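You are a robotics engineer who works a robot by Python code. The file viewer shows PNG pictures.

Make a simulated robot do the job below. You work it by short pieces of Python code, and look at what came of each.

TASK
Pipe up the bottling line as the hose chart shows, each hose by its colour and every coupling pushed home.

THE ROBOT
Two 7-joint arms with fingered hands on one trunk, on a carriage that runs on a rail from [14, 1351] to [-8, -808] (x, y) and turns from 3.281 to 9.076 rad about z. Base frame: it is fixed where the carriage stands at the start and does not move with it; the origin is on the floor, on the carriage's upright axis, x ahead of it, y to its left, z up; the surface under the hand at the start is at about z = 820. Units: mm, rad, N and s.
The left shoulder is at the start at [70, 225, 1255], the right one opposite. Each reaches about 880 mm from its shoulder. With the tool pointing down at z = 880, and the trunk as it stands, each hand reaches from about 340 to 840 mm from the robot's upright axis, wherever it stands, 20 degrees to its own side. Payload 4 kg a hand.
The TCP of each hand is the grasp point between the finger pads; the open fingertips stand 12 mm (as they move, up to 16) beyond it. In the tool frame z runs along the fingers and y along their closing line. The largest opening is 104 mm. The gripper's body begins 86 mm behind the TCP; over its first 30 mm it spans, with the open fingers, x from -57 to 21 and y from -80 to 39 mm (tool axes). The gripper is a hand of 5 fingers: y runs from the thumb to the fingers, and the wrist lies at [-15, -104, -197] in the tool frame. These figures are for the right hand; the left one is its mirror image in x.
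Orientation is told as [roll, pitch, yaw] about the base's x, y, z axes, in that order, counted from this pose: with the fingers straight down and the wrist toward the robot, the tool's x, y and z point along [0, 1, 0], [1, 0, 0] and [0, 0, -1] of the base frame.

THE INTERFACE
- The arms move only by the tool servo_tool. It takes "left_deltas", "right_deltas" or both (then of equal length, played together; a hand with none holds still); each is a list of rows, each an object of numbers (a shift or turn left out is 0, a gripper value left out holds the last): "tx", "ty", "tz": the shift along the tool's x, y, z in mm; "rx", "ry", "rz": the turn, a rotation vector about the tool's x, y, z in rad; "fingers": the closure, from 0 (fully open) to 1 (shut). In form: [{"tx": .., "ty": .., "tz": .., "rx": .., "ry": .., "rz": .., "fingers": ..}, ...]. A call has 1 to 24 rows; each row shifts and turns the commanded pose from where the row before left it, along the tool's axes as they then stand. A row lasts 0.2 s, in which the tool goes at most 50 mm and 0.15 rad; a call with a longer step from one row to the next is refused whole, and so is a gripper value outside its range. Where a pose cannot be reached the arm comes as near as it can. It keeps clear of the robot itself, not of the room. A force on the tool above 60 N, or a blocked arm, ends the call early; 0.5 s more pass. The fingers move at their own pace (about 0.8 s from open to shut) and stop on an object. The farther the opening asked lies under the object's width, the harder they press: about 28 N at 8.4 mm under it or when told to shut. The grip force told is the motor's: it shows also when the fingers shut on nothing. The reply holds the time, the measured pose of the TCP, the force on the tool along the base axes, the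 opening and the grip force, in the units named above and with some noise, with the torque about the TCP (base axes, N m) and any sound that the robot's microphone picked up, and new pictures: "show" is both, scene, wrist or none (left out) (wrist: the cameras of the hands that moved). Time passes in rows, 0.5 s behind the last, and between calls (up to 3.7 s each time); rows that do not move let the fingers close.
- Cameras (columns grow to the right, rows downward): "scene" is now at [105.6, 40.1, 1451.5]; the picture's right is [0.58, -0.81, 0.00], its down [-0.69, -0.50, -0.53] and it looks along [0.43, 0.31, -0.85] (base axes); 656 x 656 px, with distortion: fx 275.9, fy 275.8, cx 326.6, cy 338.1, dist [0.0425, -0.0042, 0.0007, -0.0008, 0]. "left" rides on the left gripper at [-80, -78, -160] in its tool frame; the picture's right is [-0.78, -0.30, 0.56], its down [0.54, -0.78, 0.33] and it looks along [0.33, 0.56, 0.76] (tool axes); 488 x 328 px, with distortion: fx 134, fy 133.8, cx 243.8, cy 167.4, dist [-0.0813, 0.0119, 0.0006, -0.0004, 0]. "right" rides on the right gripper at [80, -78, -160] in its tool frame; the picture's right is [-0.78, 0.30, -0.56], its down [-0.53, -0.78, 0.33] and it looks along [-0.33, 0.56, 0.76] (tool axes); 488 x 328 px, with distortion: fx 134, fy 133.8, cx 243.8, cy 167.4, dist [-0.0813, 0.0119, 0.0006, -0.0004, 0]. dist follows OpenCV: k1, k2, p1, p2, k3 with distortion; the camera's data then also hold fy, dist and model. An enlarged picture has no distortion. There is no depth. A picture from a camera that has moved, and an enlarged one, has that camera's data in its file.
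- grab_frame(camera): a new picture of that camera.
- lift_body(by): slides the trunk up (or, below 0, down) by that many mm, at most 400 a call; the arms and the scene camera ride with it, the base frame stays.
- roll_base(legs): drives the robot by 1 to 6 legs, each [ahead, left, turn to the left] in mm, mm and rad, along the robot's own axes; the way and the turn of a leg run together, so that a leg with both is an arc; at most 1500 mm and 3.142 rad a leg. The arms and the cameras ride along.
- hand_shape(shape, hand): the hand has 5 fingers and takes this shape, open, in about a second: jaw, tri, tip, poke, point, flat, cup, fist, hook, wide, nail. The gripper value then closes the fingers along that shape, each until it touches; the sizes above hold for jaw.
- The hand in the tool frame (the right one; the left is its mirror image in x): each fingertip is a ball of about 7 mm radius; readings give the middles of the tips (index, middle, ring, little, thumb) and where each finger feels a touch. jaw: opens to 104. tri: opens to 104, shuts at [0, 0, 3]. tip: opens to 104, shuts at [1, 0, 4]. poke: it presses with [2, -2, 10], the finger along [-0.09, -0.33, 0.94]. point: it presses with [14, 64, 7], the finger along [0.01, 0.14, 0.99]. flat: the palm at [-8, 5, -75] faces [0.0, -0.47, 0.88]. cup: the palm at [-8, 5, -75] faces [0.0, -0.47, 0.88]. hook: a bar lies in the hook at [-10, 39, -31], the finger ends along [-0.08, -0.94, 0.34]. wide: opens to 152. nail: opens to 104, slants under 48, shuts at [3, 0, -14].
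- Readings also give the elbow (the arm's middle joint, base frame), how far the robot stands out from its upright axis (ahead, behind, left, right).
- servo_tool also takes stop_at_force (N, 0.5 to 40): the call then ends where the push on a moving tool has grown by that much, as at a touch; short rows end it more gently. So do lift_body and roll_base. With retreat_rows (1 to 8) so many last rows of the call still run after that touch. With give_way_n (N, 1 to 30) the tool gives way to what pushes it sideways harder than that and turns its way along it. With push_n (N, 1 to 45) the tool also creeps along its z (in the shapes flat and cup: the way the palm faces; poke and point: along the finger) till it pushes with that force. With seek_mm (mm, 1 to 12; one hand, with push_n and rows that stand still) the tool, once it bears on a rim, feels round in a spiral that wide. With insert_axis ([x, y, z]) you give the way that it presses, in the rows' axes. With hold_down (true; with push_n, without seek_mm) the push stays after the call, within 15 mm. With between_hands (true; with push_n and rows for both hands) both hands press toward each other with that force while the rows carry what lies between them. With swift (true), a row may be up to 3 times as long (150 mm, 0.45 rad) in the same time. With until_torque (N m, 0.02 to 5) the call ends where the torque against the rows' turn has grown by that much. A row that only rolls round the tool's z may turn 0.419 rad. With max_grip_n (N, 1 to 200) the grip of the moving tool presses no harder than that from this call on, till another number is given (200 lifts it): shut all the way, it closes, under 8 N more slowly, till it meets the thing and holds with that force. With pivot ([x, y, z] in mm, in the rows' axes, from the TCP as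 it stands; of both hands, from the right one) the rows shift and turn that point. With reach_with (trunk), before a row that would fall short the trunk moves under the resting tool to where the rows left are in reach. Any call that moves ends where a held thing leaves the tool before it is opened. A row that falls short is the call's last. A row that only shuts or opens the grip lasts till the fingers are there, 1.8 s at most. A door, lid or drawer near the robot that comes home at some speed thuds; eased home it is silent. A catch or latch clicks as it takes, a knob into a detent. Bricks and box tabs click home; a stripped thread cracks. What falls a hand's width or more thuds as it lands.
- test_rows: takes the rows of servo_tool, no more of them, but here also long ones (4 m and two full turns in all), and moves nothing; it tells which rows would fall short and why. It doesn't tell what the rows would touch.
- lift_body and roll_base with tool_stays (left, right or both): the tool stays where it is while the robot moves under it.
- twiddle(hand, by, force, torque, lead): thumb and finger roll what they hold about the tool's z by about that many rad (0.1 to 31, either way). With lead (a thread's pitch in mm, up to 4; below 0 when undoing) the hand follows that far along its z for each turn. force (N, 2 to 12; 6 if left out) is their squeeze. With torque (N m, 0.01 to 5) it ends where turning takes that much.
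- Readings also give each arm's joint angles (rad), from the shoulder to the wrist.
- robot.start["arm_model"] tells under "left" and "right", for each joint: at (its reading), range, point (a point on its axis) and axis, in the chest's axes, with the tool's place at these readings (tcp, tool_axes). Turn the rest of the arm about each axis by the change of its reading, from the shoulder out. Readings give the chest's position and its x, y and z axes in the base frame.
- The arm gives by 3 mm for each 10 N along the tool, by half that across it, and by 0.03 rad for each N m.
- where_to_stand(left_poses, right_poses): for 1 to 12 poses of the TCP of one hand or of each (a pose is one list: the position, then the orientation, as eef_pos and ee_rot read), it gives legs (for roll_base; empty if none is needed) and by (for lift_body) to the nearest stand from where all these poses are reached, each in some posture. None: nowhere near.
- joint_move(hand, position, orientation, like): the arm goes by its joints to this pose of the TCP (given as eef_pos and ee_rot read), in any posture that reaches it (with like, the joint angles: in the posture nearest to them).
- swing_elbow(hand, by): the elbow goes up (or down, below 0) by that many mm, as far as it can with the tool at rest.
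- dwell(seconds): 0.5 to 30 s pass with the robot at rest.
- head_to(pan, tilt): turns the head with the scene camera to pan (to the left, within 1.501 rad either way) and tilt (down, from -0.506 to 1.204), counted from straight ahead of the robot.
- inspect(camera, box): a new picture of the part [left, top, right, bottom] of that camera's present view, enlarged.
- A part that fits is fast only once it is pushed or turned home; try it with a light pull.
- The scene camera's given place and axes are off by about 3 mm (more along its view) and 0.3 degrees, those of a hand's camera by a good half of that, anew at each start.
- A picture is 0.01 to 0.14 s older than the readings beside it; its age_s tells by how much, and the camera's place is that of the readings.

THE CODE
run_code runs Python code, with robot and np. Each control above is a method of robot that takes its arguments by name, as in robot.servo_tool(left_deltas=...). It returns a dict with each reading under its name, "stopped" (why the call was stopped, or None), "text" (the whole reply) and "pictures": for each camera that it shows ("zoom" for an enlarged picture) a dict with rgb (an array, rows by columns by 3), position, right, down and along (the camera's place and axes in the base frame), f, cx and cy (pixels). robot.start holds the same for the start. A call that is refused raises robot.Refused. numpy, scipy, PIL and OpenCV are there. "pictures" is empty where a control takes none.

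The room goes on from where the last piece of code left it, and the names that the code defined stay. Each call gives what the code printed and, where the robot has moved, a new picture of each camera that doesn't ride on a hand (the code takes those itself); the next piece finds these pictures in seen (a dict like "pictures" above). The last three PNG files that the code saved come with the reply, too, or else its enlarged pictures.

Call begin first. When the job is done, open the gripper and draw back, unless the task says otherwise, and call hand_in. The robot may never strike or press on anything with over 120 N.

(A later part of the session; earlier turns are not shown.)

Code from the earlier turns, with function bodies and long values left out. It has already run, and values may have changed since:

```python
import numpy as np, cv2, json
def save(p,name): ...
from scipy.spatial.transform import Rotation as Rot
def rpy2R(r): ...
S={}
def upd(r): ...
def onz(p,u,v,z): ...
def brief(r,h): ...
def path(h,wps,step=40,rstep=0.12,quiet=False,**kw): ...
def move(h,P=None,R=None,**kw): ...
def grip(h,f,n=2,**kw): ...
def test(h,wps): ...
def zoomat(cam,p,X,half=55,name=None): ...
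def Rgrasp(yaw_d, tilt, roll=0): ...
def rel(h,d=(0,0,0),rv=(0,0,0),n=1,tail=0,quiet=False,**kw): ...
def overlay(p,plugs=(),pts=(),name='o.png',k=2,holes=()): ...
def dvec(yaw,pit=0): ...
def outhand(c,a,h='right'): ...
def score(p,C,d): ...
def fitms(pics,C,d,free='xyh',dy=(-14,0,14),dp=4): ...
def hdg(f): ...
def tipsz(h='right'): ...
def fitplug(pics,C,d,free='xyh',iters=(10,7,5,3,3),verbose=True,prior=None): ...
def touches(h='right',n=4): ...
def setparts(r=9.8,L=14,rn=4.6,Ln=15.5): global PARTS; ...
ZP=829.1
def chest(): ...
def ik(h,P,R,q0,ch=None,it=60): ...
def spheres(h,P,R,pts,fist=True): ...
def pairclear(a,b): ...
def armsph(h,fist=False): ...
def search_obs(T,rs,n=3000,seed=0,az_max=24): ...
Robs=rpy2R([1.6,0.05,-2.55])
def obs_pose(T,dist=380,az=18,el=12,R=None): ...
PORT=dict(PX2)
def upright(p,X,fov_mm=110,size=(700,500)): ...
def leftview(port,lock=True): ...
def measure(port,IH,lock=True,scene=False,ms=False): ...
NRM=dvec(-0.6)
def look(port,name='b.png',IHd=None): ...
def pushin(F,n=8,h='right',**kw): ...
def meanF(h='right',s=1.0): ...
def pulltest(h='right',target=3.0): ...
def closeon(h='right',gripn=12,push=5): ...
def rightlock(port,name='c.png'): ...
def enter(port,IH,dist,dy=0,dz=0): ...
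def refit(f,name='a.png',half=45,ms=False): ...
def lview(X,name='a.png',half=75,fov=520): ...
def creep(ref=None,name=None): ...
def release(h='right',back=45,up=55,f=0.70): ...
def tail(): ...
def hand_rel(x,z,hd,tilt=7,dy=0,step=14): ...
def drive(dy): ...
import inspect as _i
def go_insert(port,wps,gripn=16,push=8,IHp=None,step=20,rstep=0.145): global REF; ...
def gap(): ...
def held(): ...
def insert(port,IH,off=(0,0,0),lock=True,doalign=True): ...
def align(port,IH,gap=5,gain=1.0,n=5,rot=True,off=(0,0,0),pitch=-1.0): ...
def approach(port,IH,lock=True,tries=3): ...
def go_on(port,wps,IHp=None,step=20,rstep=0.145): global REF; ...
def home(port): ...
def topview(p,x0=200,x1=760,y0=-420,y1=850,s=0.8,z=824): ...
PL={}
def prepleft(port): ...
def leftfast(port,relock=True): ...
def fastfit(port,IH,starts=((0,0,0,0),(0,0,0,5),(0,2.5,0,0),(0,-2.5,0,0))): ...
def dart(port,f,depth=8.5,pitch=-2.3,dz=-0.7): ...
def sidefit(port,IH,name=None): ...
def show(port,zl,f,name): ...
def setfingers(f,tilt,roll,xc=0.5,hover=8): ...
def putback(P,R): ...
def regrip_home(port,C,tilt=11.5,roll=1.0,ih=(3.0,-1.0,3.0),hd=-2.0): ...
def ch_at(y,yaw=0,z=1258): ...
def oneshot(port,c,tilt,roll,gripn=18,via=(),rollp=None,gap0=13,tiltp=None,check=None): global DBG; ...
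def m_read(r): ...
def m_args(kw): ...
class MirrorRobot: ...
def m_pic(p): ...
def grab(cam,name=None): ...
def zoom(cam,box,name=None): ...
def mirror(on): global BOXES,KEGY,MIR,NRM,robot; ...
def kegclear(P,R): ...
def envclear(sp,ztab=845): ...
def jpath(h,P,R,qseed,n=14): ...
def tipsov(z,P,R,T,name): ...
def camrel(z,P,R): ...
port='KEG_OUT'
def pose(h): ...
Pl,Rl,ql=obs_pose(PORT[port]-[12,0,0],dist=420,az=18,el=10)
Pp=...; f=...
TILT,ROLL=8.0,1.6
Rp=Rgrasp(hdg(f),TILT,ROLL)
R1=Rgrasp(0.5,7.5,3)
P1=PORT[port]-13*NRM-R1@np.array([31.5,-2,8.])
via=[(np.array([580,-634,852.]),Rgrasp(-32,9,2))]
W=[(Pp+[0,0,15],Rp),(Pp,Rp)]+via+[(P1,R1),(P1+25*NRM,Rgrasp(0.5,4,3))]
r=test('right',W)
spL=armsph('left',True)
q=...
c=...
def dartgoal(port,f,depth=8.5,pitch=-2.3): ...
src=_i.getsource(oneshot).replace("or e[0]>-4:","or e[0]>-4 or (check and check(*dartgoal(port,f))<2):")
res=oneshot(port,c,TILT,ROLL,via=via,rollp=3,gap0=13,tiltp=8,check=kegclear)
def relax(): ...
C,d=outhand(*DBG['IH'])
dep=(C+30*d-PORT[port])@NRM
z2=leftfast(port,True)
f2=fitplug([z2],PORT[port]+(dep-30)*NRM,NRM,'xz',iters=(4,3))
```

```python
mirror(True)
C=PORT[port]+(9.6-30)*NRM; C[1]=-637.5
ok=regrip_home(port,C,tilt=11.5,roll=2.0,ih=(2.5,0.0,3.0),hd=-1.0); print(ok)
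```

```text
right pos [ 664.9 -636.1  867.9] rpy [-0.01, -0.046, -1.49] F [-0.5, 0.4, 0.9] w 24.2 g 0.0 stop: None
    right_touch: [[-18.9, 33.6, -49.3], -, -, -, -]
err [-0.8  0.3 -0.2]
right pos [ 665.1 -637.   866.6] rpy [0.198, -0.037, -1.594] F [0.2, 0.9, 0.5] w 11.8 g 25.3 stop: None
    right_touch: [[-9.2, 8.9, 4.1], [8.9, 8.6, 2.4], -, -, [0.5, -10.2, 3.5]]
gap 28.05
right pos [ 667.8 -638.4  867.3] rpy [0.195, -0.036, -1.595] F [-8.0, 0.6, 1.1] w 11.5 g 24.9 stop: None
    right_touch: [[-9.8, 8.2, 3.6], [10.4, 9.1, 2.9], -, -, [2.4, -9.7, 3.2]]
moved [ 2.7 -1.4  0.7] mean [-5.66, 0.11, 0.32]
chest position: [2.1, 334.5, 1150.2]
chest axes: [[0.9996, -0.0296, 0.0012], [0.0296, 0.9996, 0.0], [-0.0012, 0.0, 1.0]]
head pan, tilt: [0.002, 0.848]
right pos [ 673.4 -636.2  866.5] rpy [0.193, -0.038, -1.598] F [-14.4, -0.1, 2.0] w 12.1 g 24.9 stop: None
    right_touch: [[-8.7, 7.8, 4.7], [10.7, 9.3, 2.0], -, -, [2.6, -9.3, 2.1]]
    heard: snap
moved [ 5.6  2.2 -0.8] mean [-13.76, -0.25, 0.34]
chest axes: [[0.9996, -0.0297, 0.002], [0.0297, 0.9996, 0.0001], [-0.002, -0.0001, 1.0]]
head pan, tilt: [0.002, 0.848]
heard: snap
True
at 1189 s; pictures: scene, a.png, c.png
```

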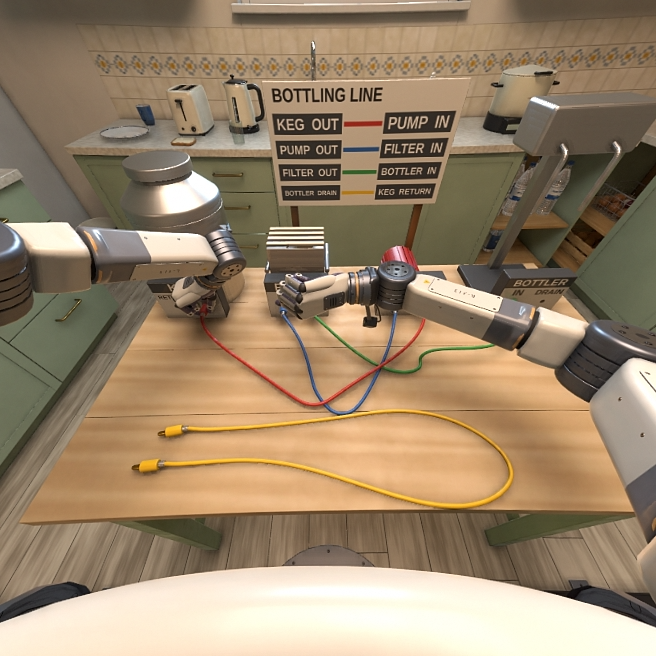

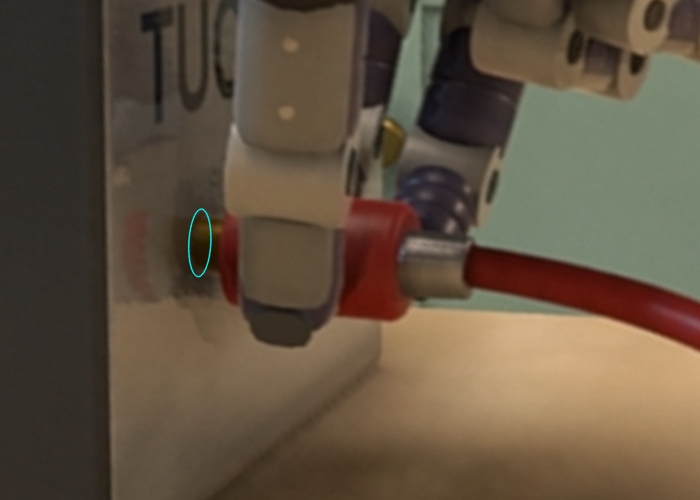

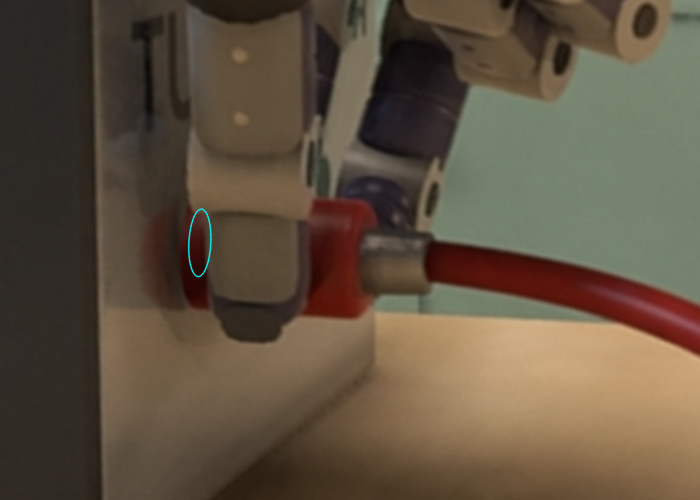

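```python
mirror(True)
pulltest(); release(); z2=leftfast(port,True); f2=fitplug([z2],PORT[port]+(15.5-30)*NRM,NRM,'xz',iters=(4,3)); show(port,z2,None,'c.png'); print('tip depth',(f2[0]+30*NRM-PORT[port]))
move('right',np.array([500,-700,1000.]),Rgrasp(15,5,0),step=35)
by=S['robot x, y, heading'][1]
path('left',[(Pl+[0,130,60],Rl),(np.array([450,by+380,1130.]),Rl)],step=45)
mirror(False)
ps=grab('scene'); save(topview(ps,y0=-200),'b.png')
```

```text
F [-13.5   0.1   0.9] [ 673.4 -636.1  866.6]
  F [-8.1  0.8  0.2] [ 673.  -636.1  866.6]
  F [-5.3  0.9  0.6] [ 672.4 -638.   867.4]
  F [-3.3  0.7  0.1] [ 672.1 -638.   867.4]
  F [-2.1  0.6 -0. ] [ 672.1 -638.   867.4]
  F [-1.1  0.8 -0.2] [ 672.4 -637.6  867.6]
  F [-0.3  0.7 -0.5] [ 672.4 -637.5  867.6]
  F [1.  0.3 0.2] [ 671.9 -637.3  866.1]
  F [ 0.6  0.3 -0.1] [ 671.9 -637.3  866.1]
  F [ 2.2 -0.1 -0.1] [ 671.7 -637.2  866.1]
right pos [ 671.7 -637.3  866.1] rpy [0.2, -0.036, -1.594] F [0.3, -0.0, -0.6] w 32.1 g 0.0 stop: None
right pos [ 626.5 -636.6  923.6] rpy [0.2, -0.036, -1.594] F [0.3, -0.5, -1.2] w 32.0 g 0.0 stop: None
fit [ 672.9 -636.8  863.8] yaw 0.6 pitch 0.0 med res 0.50 n 59
tip depth [15.3  0.2 -0.1]
right pos [ 498.1 -700.3  998.6] rpy [0.089, 0.003, -1.303] F [0.3, 0.7, 0.1] w 32.0 g 0.2 stop: None
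left pos [ 450.7   45.6 1129.2] rpy [1.602, 0.05, -2.551] F [1.0, -0.3, -0.5] w 95.6 g 0.0 stop: None
at 1206 s; pictures: scene, c.png, b.png
```

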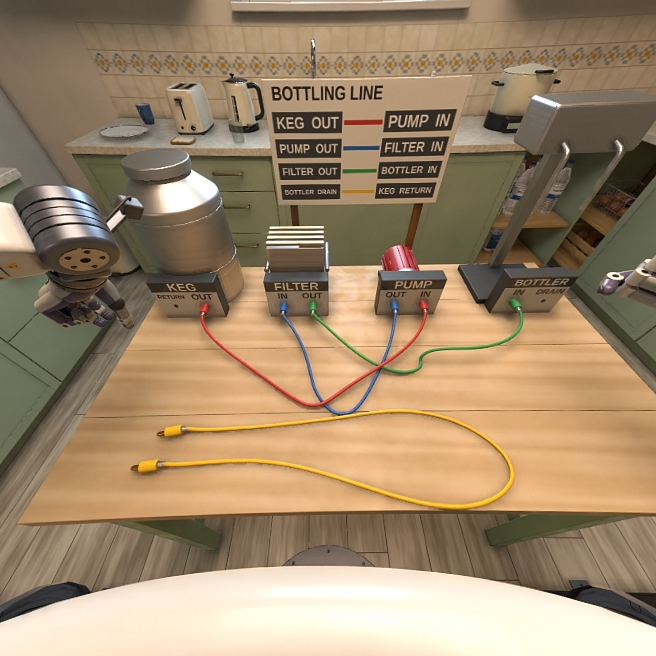

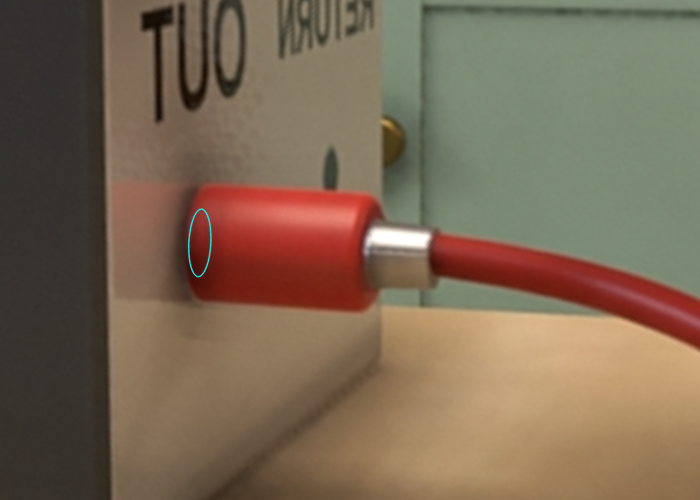

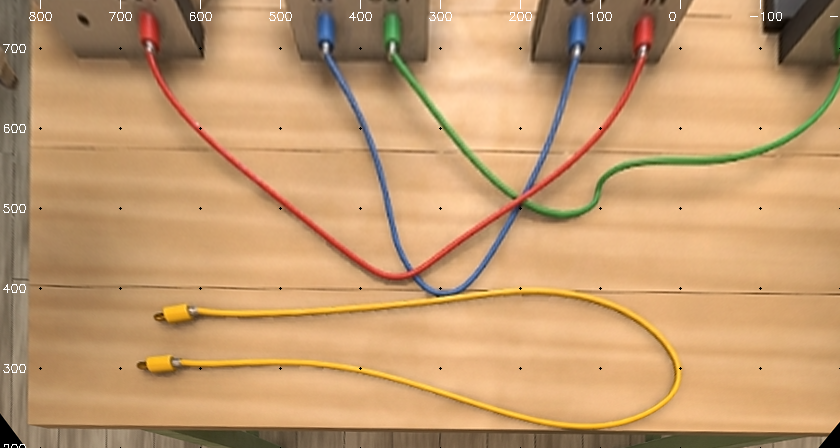

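```python
mirror(False)
r=upd(robot.lift_body(by=110)); by=S['robot x, y, heading'][1]; print(pose('right')[0],pose('left')[0],S['trunk travel left (down, up)'])
def swap_roles():
    by=S['robot x, y, heading'][1]; zc=chest()[0][2]-1258
    WG=jpath('right',np.array([460,by-300,1110.+zc]),Rgrasp(25,5,0),[2.073,0.709,-2.149,2.079,-1.803,1.655,-0.623],n=8)
    WO=jpath('left',np.array([450,by+300,1180.+zc]),Robs,[1.096,1.383,-1.252,1.389,-0.003,1.505,-0.115],n=8)
    a=test('right',WG); b=test('left',WO)
    if not('every row' in a['text'] and 'every row' in b['text']): return False
    path('right',WG,step=45,rstep=0.13); path('left',WO,step=45,rstep=0.13)
    upd(robot.hand_shape(shape='fist',hand='left')); upd(robot.hand_shape(shape='tri',hand='right'))
    grip('right',0.70,n=2,max_grip_n=200); print(S['right_joint angles'],S['left_joint angles'])
    if S['right_joint angles'][2]>-2.0:
        upd(robot.swing_elbow(hand='right',by=60)); print(S['right_joint angles'])
    return True
print(swap_roles())
```

```text
[ 451.5  -46.  1239.1] [ 498.8  701.  1107.9] [-754.0, 186.0]
right q0 [ 1.3  1.5 -1.3  1.5 -0.   1.7 -0. ] q1 [2.23, 0.91, -2.16, 2.24, -1.82, 1.69, -0.8]
  [ 441.4    5.  1196. ] pair 503 env 206 xmin 356
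  [ 428.9   41.9 1157.5] pair 501 env 190 xmin 354
  [ 418.    63.1 1124.1] pair 492 env 174 xmin 353
  [ 412.8   70.1 1098.2] pair 491 env 161 xmin 354
  [ 415.4   66.2 1082.2] pair 473 env 171 xmin 360
  [ 425.8   56.  1078.4] pair 430 env 203 xmin 370
  [ 441.9   44.3 1087.7] pair 396 env 221 xmin 353
  [ 459.9   35.5 1109.6] pair 373 env 233 xmin 325
left q0 [ 2.2  1.1 -2.2  2.1 -1.9  1.8 -0.9] q1 [1.06, 1.56, -1.25, 1.71, -0.02, 1.44, -0.24]
  [ 465.9  671.4 1068.6] pair 507 env 142 xmin 388
  [ 436.8  641.3 1048.1] pair 509 env 134 xmin 384
  [ 414.6  613.9 1045.4] pair 511 env 141 xmin 362
  [ 402.5  593.6 1057.6] pair 513 env 160 xmin 347
  [ 401.8  584.  1080.8] pair 514 env 186 xmin 338
  [ 411.4  587.6 1110.8] pair 515 env 214 xmin 338
  [ 428.6  605.  1144.5] pair 516 env 223 xmin 344
  [ 450.   635.5 1179.6] pair 517 env 222 xmin 354
every row is in reach
right fingertips at the last pose, as now bent (base frame): [[458.0, 41.0, 1168.0], [443.0, 36.0, 1165.0], [428.0, 31.0, 1170.0], [417.0, 27.0, 1173.0], [484.0, 27.0, 1130.0]]
every row is in reach
left fingertips at the last pose, as now bent (base frame): [[433.0, 619.0, 1172.0], [432.0, 618.0, 1188.0], [423.0, 684.0, 1205.0], [420.0, 691.0, 1216.0], [471.0, 646.0, 1182.0]]
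right pos [ 460.5   36.3 1107.3] rpy [0.087, 0.004, -1.138] F [0.7, -0.9, -0.1] w 95.6 g 0.0 stop: None
left pos [ 451.4  635.9 1182.4] rpy [1.599, 0.053, -2.551] F [0.1, -0.4, 0.5] w 32.0 g 0.1 stop: None
right pos [ 460.3   36.5 1107.2] rpy [0.088, 0.008, -1.137] F [0.5, 0.0, -0.4] w 28.9 g 0.1 stop: None
[1.932, 0.991, -1.836, 2.243, -1.92, 1.861, -0.841] [1.82, 1.557, -2.019, 1.709, -0.009, 1.442, -0.26]
[2.251, 0.906, -2.197, 2.241, -1.812, 1.662, -0.785]
True
at 1224 s; pictures: scene
```

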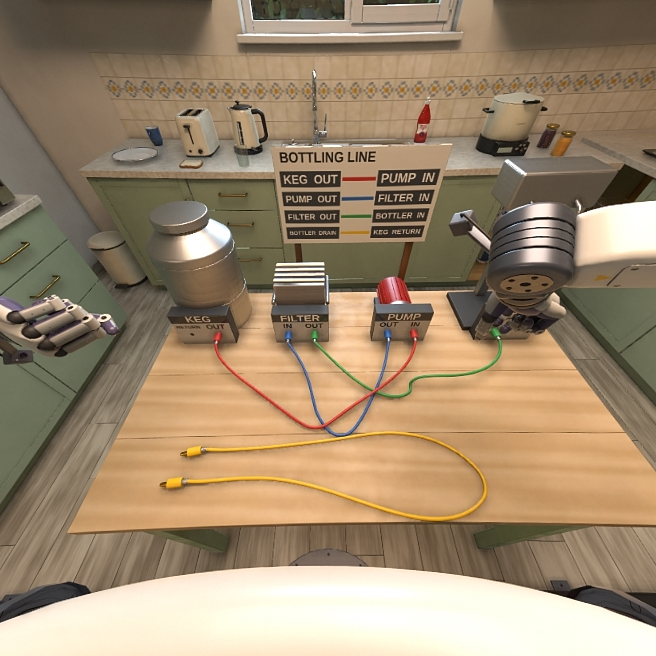

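```python
mirror(False)
ps=grab('scene')
def hosepts(ps,col,z=823.5):
    hsv=cv2.cvtColor(ps['rgb'],cv2.COLOR_RGB2HSV); H,Sa,V=[hsv[...,i].astype(int) for i in range(3)]
    m=(H>=19)&(H<=32)&(Sa>170)&(V>140); m[:290]=0
    vs,us=np.nonzero(m); return np.array([onz(ps,u,v,z) for u,v in zip(us,vs)])
Y=hosepts(ps,'y'); k=np.linalg.norm(Y[:,:2]-[352,32],axis=1)<25; H=Y[k].mean(0); print(H,k.sum())
Rc=Rgrasp(48,4,5); Pc=np.array([H[0],H[1],833.])
W=[(Pc+[0,0,60],Rc),(Pc+[0,0,18],Rc),(Pc,Rc),(Pc+[110,-35,1],Rc)]
r=test('right',W)
if 'every row' in r['text']:
    path('right',W[:2],step=35)
    ph=grab('right'); zh=zoomat('right',ph,H,half=50); save(zh['rgb'],'a.png')
    r=move('right',Pc+[0,0,-4],Rc,step=2,stop_at_force=3); tipsz('right')
    rel('right',(0,0,0.8),quiet=True)
    r=rel('right',(112,-35,0),n=20,tail=1,stop_at_force=7)
    rel('right',(-3,2,0),n=1,quiet=True); rel('right',(0,0,60),n=4,tail=1)
    ps=grab('scene'); save(topview(ps,y0=-400),'c.png')
```

```text
[349.2  36.8 823.5] 48
right hand would fall short: row 2, 3 (row 2: joint 3, 5 at its end (1 is at the shoulder); short by 22.0 mm and 0.017 rad; another posture of the arm reaches the last pose; with reach_with the robot looks for a place from which the rows are in reach)
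right fingertips at the last pose, as now bent (base frame): [[483.0, -9.0, 835.0], [471.0, -22.0, 834.0], [431.0, -14.0, 890.0], [422.0, -22.0, 895.0], [443.0, 15.0, 831.0]]
at 1224 s; pictures: scene
```

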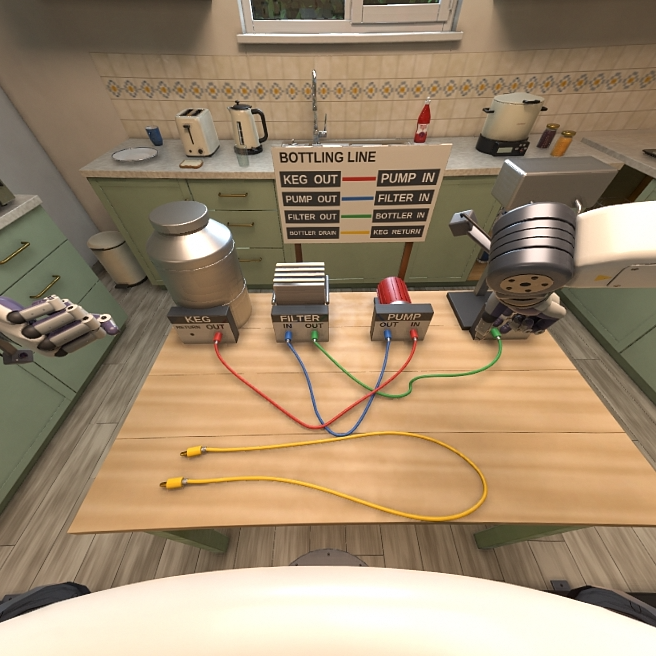

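```python
mirror(False)
for hd,ti,ro in [(25,2,3),(15,1,2),(5,0,2)]:
    Rc=Rgrasp(hd,ti,ro); Pc=np.array([H[0],H[1],833.])
    W=[(Pc+[0,0,60],Rc),(Pc+[0,0,18],Rc),(Pc,Rc),(Pc+[110,-35,1],Rc)]
    r=test('right',W)
    if 'every row' in r['text']: break
if 'every row' in r['text']:
    print(hd); path('right',W[:2],step=35)
    ph=grab('right'); zh=zoomat('right',ph,H,half=50); save(zh['rgb'],'a.png')
    r=move('right',Pc+[0,0,-4],Rc,step=2,stop_at_force=3); tipsz('right')
    rel('right',(0,0,0.8),quiet=True)
    r=rel('right',(120,-35,0),n=20,tail=1,stop_at_force=7)
    rel('right',(-3,2,0),n=1,quiet=True); rel('right',(0,0,60),n=4,tail=1)
    ps=grab('scene'); save(topview(ps,y0=-400),'c.png')
```

```text
every row is in reach
right fingertips at the last pose, as now bent (base frame): [[478.0, -17.0, 834.0], [461.0, -25.0, 833.0], [431.0, -2.0, 891.0], [419.0, -6.0, 896.0], [450.0, 20.0, 832.0]]
25
right pos [348.8  35.2 849.7] rpy [0.037, -0.06, -1.136] F [-0.3, 0.3, -0.4] w 29.2 g 0.0 stop: None
right pos [350.3  35.7 833.4] rpy [0.033, -0.051, -1.132] F [0.0, -0.4, -0.1] w 30.8 g 0.1 stop: stopped in row 11 (right hand): the force on the tool changed by as much as was asked; the commanded pose now lies on the row's line, as far along as the tool got
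tips tool [[8.7, 22.8, 3.8], [-9.5, 23.0, 4.3], [-0.6, -23.4, 3.0]] z [831.1 830.  829.2]
right pos [469.5   3.8 834.7] rpy [0.032, -0.051, -1.129] F [-1.6, 0.3, 1.7] w 31.7 g 0.0 stop: None
right pos [467.8   3.7 893.9] rpy [0.033, -0.053, -1.131] F [0.2, -0.4, 0.4] w 31.2 g 0.1 stop: None
at 1237 s; pictures: scene, a.png, c.png
```

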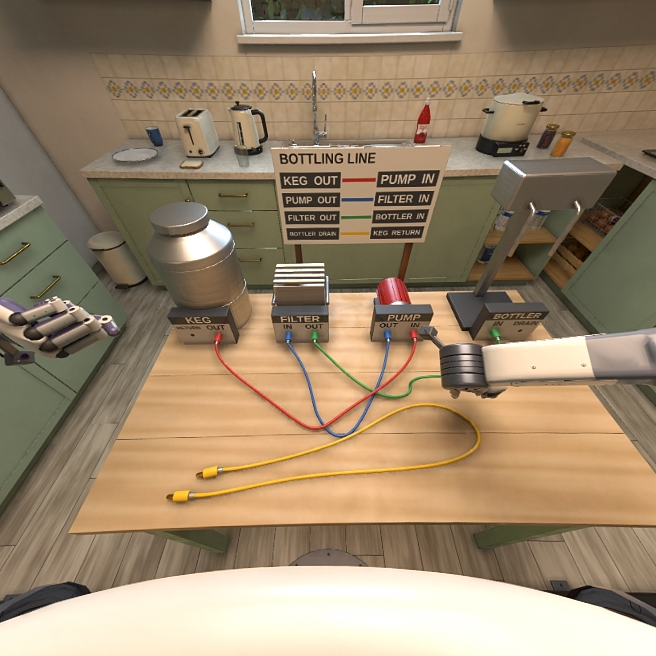

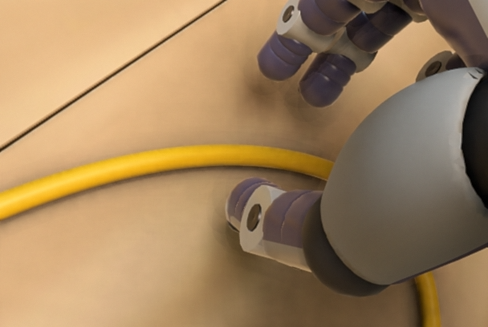

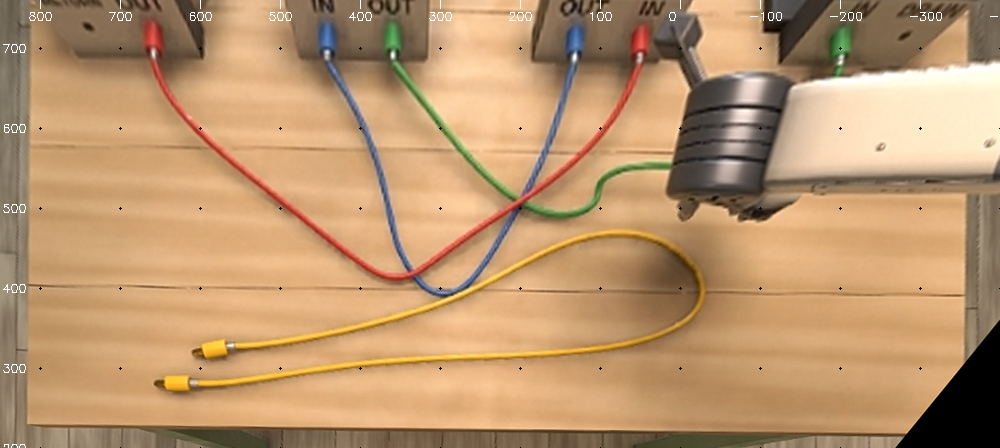

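```python
mirror(False)
move('right',np.array([460,60,1000.]),Rgrasp(40,4,0),step=35,quiet=True)
ps=grab('scene'); z1=zoomat('scene',ps,np.array([305,600,829.]),half=45)
for k,C0,h0 in [('y2',(323,578),97),('y1',(280,628),90)]:
    PL[k]=fitms([z1],np.array([*C0,ZP]),dvec(h0))
overlay(z1,[PL['y2'],PL['y1']],name='a.png',k=1)
def R2rpy(R):
    return Rot.from_matrix(R@rpy2R([0,0,0]).T).as_euler('xyz').tolist()
print(R2rpy(pose('right')[1]),S['right_ee_rot'])
for k in['y2','y1']:
    C,d=PL[k]; R=Rgrasp(hdg(PL[k]),3,0.7)
    r=robot.where_to_stand(right_poses=[[C[0],C[1],832.]+R2rpy(R),[C[0],C[1],870.]+R2rpy(R)]); print(k,r['text'])
    for by_ in (350,450,550,650,750):
        for zc in (1258,1330):
            q,pts=ik('right',np.array([C[0],C[1],832.]),R,[1.5,0.3,-2.2,2.1,-2.5,1.2,-0.8],ch_at(by_,-1.2,zc))
            print('  ',by_,zc,None if q is None else np.round(q,2).tolist())
```

```text
score 19.9 fit [322.  577.3 829.1] yaw 100.7 pitch 0.0 med res 0.47 n 79
score 19.6 fit [279.6 623.2 829.1] yaw 91.0 pitch 0.0 med res 0.83 n 75
[0.0699999999999999, -0.004999999999999893, -0.8680000000000001] [0.07, -0.005, -0.868]
y2 legs: [[-1.7, 67.8, 0.0]]
by: 0.0
   350 1258 None
   350 1330 None
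   450 1258 [1.37, -0.23, -2.22, 1.91, -2.58, 1.45, -0.84]
   450 1330 [1.21, -0.24, -2.33, 1.74, -2.71, 1.37, -0.83]
   550 1258 [1.41, 0.01, -2.34, 2.17, -2.76, 1.47, -0.78]
   550 1330 None
   650 1258 None
   650 1330 None
   750 1258 None
   750 1330 None
y1 legs: [[-1.7, 67.8, 0.0], [0.0, 0.0, 0.262]]
by: 0.0
   350 1258 None
   350 1330 None
   450 1258 None
   450 1330 [0.97, -0.32, -2.19, 1.59, -2.74, 1.61, -0.88]
   550 1258 [1.28, -0.19, -2.25, 2.07, -2.6, 1.7, -0.64]
   550 1330 [1.15, -0.2, -2.38, 1.89, -2.72, 1.59, -0.62]
   650 1258 [1.34, 0.03, -2.42, 2.31, -2.78, 1.7, -0.55]
   650 1330 None
   750 1258 None
   750 1330 None
at 1238 s; pictures: scene, a.png
```

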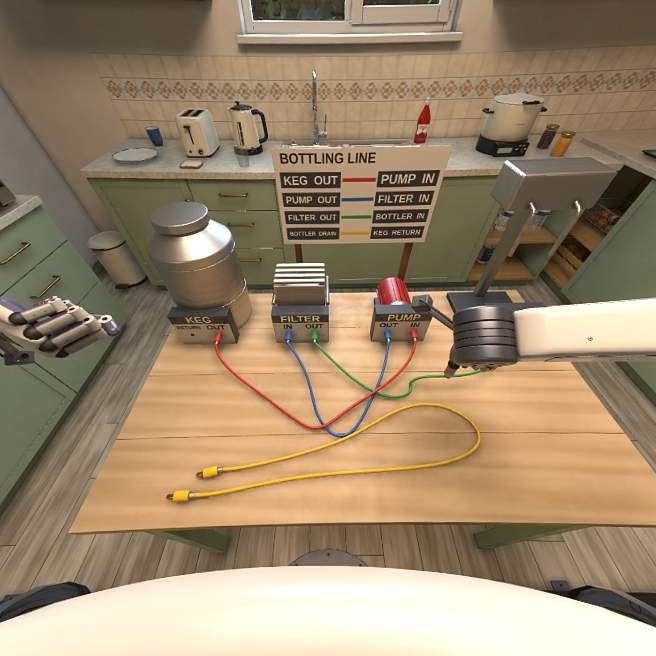

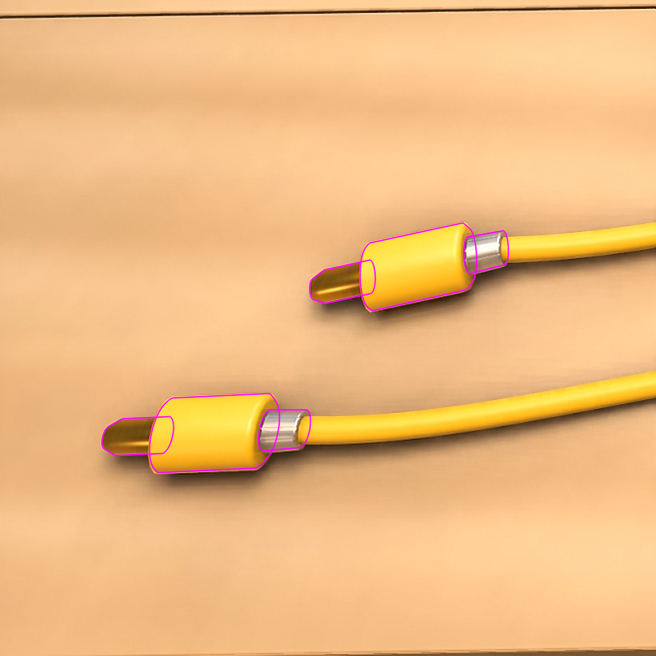

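```python
mirror(False)
by=S['robot x, y, heading'][1]; drive(465-by)
f=PL['y2']; TILT,ROLL=3,0.5; Rp=Rgrasp(hdg(f),TILT,ROLL); Pp=np.array([*f[0][:2],833])
W0=[(np.array([430,420,960.]),Rgrasp(75,4,0)),(Pp+[10,-10,45],Rp),(Pp,Rp)]
W=[(Pp+[3,0,14],Rp),(np.array([370,595,852.]),Rgrasp(85,6,0.5)),(np.array([430,605,850.]),Rgrasp(62,6,0.5)),(np.array([432,605,838.]),Rgrasp(62,4,0.5))]
r=test('right',W0+W); q=np.array(S['right_joint angles']); spL=armsph('left',True)
for P,R in W0+W:
    q2,pts=ik('right',P,R,q)
    if q2 is None: print('no ik'); continue
    q=q2; print(np.round(q,2).tolist(),'pair %.0f'%(pairclear(spheres('right',P,R,pts),spL)))
```

```text
base [3.6, 464.4, -0.029] hand [ 460.5  192.6 1001.4] stop None g 0.1 31.2 F [0.9, 0.4, -0.2]
every row is in reach
right fingertips at the last pose, as now bent (base frame): [[457.0, 602.0, 834.0], [448.0, 586.0, 833.0], [412.0, 582.0, 892.0], [405.0, 572.0, 897.0], [412.0, 615.0, 834.0]]
[1.66, 0.34, -2.03, 2.23, -2.34, 1.52, -0.85] pair 235
[1.46, -0.13, -2.14, 2.05, -2.54, 1.48, -0.89] pair 206
[1.36, -0.18, -2.22, 1.95, -2.62, 1.45, -0.85] pair 230
[1.39, -0.17, -2.2, 1.97, -2.59, 1.46, -0.87] pair 220
[1.35, -0.18, -2.1, 1.81, -2.51, 1.52, -0.78] pair 184
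[1.28, -0.25, -1.99, 1.51, -2.37, 1.63, -0.7] pair 130
[1.26, -0.27, -2.01, 1.46, -2.36, 1.62, -0.73] pair 138
at 1240 s; pictures: scene
```

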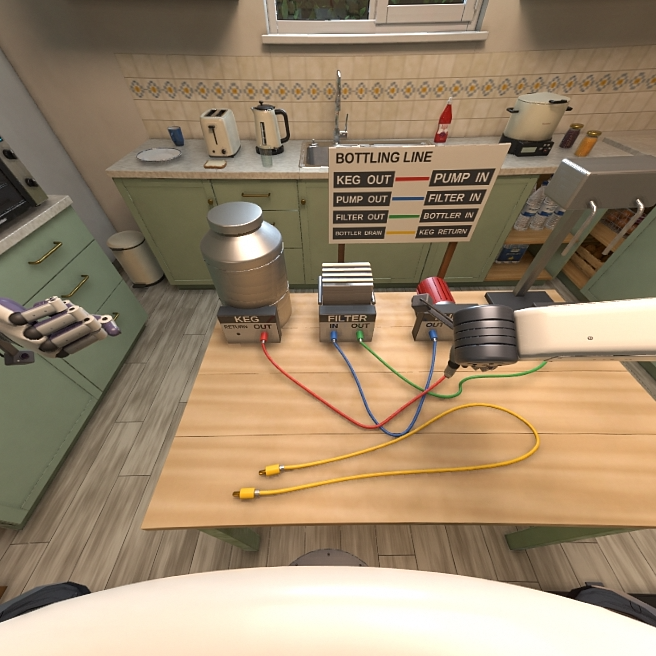

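```python
mirror(False)
path('right',W0[:2],step=35)
f=refit(f,'a.png',half=50,ms=True); Rp=Rgrasp(hdg(f),TILT,ROLL)
c=setfingers(f,TILT,ROLL,xc=0.0,hover=12)
closeon(gripn=22,push=5); print(gap())
REF=zoom('right',[195,150,290,214],'b.png')
if held():
    r=path('right',[(pose('right')[0]+[3,0,14],Rp)]+W[1:],step=25,rstep=0.12); creep(name='a.png'); print(gap())
ps=grab('scene'); save(topview(ps,y0=-400),'c.png')
```

```text
right pos [331.6 567.8 876.7] rpy [0.054, -0.006, 0.187] F [0.2, 0.2, 0.0] w 31.2 g 0.1 stop: None
score 18.5 fit [320.7 577.  829.1] yaw 100.6 pitch 0.0 med res 0.51 n 76
xy error [-0.9  0.4]
right pos [321.1 577.1 831.4] rpy [0.053, -0.014, 0.185] F [-0.4, -0.4, 0.4] w 31.4 g 0.0 stop: stopped in row 9 (right hand): the force on the tool changed by as much as was asked; the commanded pose now lies on the row's line, as far along as the tool got
    right_touch: [-, -, -, -, [3.7, -25.6, 12.5]]
right pos [320.6 577.1 831.2] rpy [0.055, -0.011, 0.186] F [0.8, 0.1, 6.6] w 31.1 g 0.0 stop: None
    right_touch: [-, [-12.6, 21.4, 11.5], -, -, [3.4, -26.1, 12.2]]
tips tool [[8.7, 22.8, 3.8], [-9.5, 23.0, 4.3], [-0.2, -23.0, 2.7]] z [828.1 826.6 828.2]
in hand [-0.2  0.   2.1] tilt 3.2 skew 0.1
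score 17.3 fit [320.4 576.8 829.1] yaw 100.8 pitch 0.0 med res 0.83 n 79
in hand [-0.3 -0.2  2.1] tilt 3.1 skew -0.2
right pos [321.3 577.3 831.3] rpy [0.055, -0.014, 0.185] F [0.8, 0.6, 6.3] w 31.4 g 0.0 stop: None
    right_touch: [-, -, -, -, [2.9, -27.1, 12.1]]
tips tool [[8.7, 22.8, 3.8], [-9.5, 23.0, 4.3], [-0.2, -23.0, 2.7]] z [828.3 826.8 828.3]
right pos [320.9 576.6 832.8] rpy [0.052, -0.015, 0.186] F [-0.9, 0.0, 2.8] w 10.4 g 22.2 stop: None
    right_touch: [[8.0, 7.2, 3.8], [-7.6, 7.5, 4.0], -, -, [0.6, -12.8, 3.8]]
tips tool [[7.6, 11.0, 4.4], [-8.2, 12.3, 4.6], [0.1, -15.7, 2.7]] z [829.  828.  829.9]
27.35
right pos [431.  604.8 835.9] rpy [0.073, -0.009, -0.491] F [0.4, -1.0, -0.1] w 10.1 g 22.6 stop: None
    right_touch: [[7.4, 7.6, 3.2], [-8.3, 9.0, 3.3], -, -, [0.5, -11.0, 3.4]]
nipple shift px [ 1.6 -2.3] grip 22.6 w 10.1
27.35
at 1256 s; pictures: scene, b.png, a.png, c.png
```

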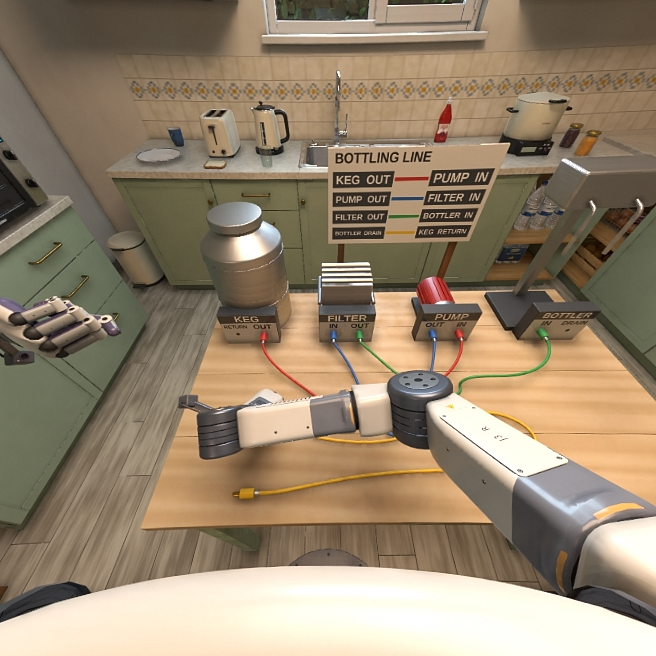

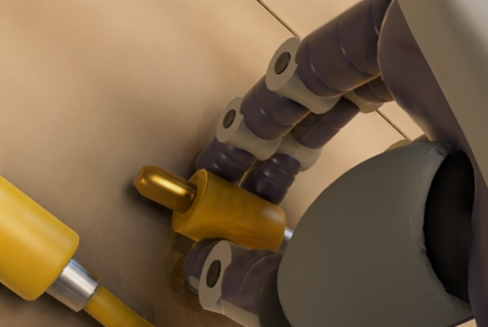

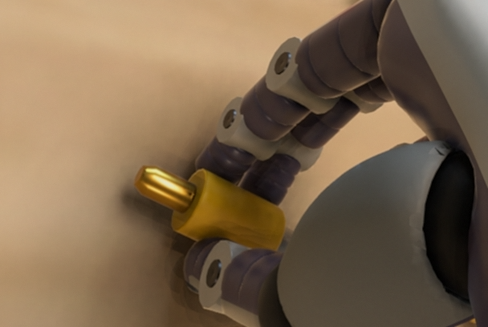

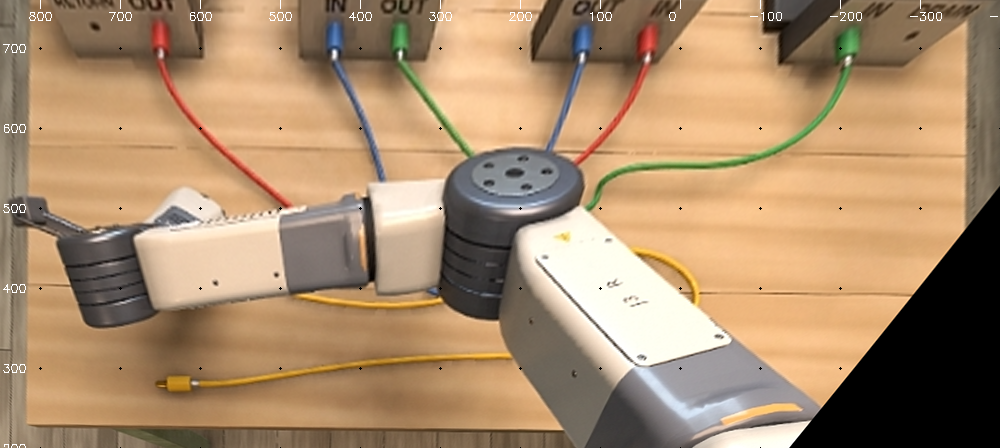

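```python
mirror(False)
rel('right',(0,0,3),quiet=True)
r=upd(robot.roll_base(legs=[[0,320,0]],tool_stays='right')); brief(r,'right'); print(S['robot x, y, heading'],S['right_joint angles']); creep(); print(gap())
rel('right',(0,0,-2),quiet=True)
W=[(np.array([465,612,872.]),Rgrasp(42,10,0.5)),(np.array([515,590,895.]),Rgrasp(12,13,0.5)),(np.array([548,530,912.]),Rgrasp(-20,15,0.5)),(np.array([555,450,920.]),Rgrasp(-45,16,0.5))]
W2=[(np.array([555,450,870.]),Rgrasp(-47,10,0.5)),(np.array([555,450,836.]),Rgrasp(-47,4,0.5))]
r=test('right',W+W2); print([round(kegclear(*w)) for w in W])
```

```text
right pos [431.8 600.9 838.6] rpy [0.064, -0.006, -0.493] F [-0.4, 0.3, 0.0] w 9.3 g 22.0 stop: None
    right_touch: [[9.4, 6.9, 5.7], [-7.3, 8.3, 3.6], -, -, [1.2, -11.4, 3.1]]
[7.4, 781.4, -0.03] [1.056, 0.777, -1.819, 2.155, -2.852, 1.553, -1.047]
nipple shift px [ 0.5 -3.8] grip 22.0 w 9.3
26.950000000000003
every row is in reach
right fingertips at the last pose, as now bent (base frame): [[554.0, 434.0, 832.0], [541.0, 447.0, 832.0], [538.0, 474.0, 900.0], [530.0, 484.0, 903.0], [567.0, 459.0, 833.0]]
[247, 152, 92, 128]
at 1264 s; pictures: scene, 1702_zoom.png
```

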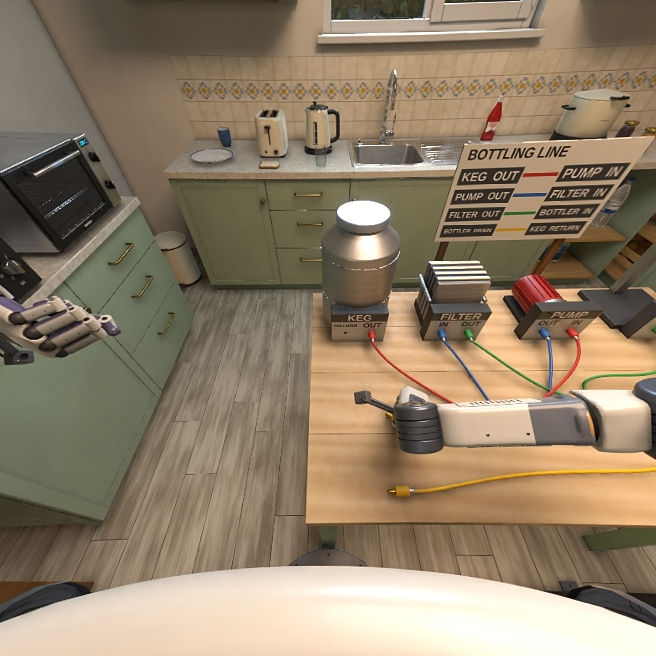

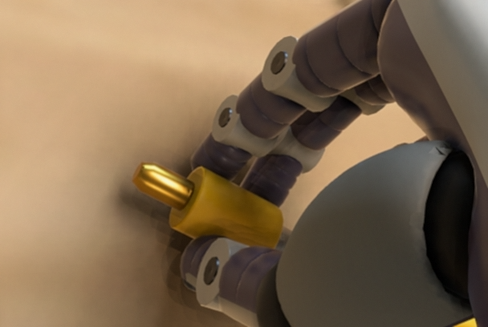

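```python
mirror(False)
r=path('right',W,step=28,rstep=0.12); s=creep(); print(S['right_elbow'])
ps=grab('scene'); T1=topview(ps,y0=-400)
if held() and s<12:
    drive(-360); s=creep(); print(gap())
    ps=grab('scene'); T2=topview(ps,y0=-400); save(np.vstack([T1,T2]),'b.png')
    if held():
        drive(-365); creep(name='a.png'); print(gap())
        dy=pose('right')[0][1]-450; dx=pose('right')[0][0]-555
        if held(): path('right',[(P+[dx,dy,0],R) for P,R in W2],step=25)
else:
    path('right',[(np.array([500,590,890.]),Rgrasp(0,10,0.5)),(np.array([480,600,836.]),Rgrasp(20,4,0.5))],step=25)
ps=grab('scene'); save(topview(ps,y0=-400),'c.png')
```

```text
right pos [556.3 449.6 921.1] rpy [0.279, -0.013, -2.353] F [0.6, 0.2, 0.3] w 9.3 g 22.3 stop: None
    right_touch: [[9.9, 6.8, 4.6], [-7.9, 8.6, 3.4], -, -, [0.2, -11.4, 3.1]]
nipple shift px [ 0.4 -7.2] grip 22.3 w 9.3
[365.6, 381.5, 1239.3]
base [5.4, 419.3, -0.027] hand [552.3  88.2 921.4] stop None g 21.6 9.3 F [-0.2, -0.7, -0.1]
nipple shift px [ 0.5 -7.1] grip 21.6 w 9.3
27.25
base [1.9, 48.6, -0.027] hand [ 547.4 -281.2  920.1] stop None g 22.0 9.3 F [0.1, -0.2, -0.7]
nipple shift px [ 1.2 -5.4] grip 22.0 w 9.3
27.25
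right pos [ 549.1 -282.9  835.7] rpy [0.068, -0.01, -2.39] F [0.3, 0.5, 0.1] w 9.3 g 21.8 stop: None
    right_touch: [[9.0, 6.6, 4.7], [-8.2, 7.2, 4.0], -, -, [0.8, -11.4, 2.9]]
at 1275 s; pictures: scene, b.png, a.png, c.png
```

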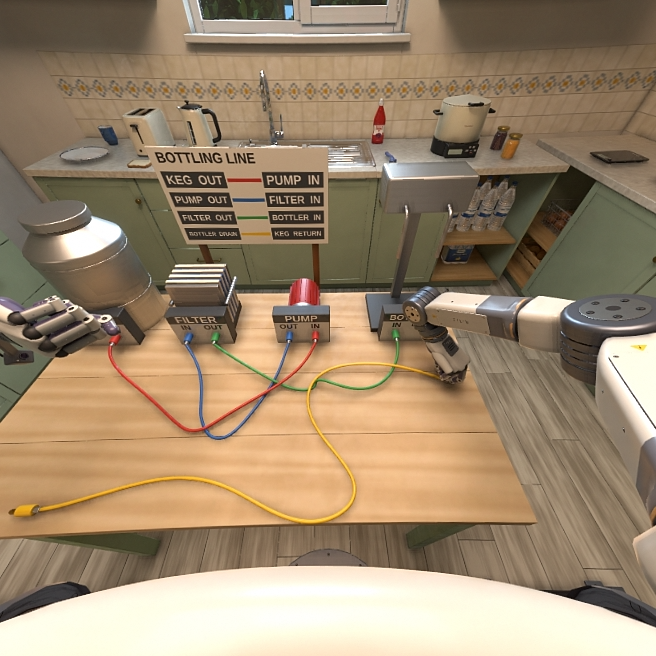

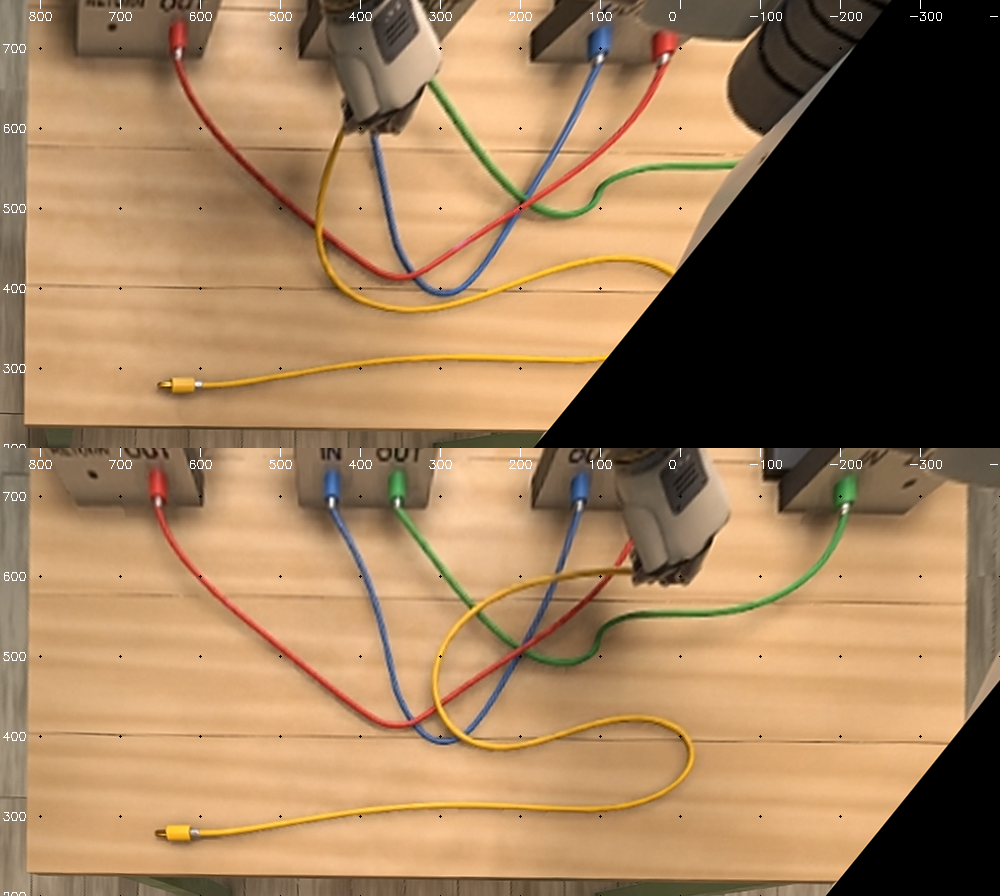

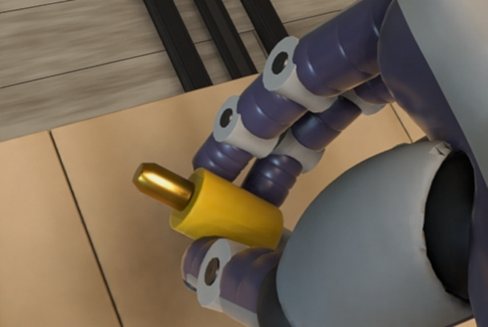

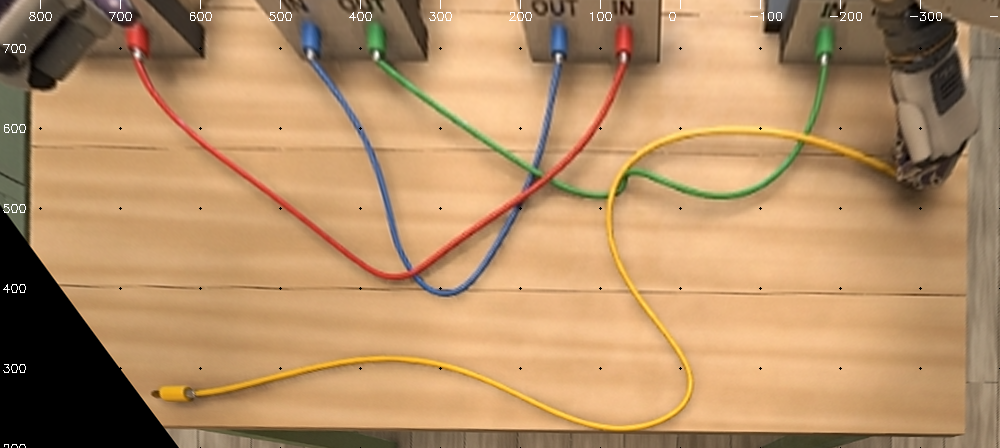

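```python
mirror(False)
ps=grab('scene'); zs=zoomat('scene',ps,np.array([560,-230,830.]),half=45); save(zs['rgb'],'a.png')
ph=grab('right'); zh=zoomat('right',ph,np.array([560,-240,830.]),half=90); save(cv2.resize(zh['rgb'],None,fx=1.5,fy=1.5),'b.png')
lview(np.array([550,-150,840.]),'c.png',half=50,fov=500)
```

```text
at 1275 s; pictures: a.png, b.png, c.png
```

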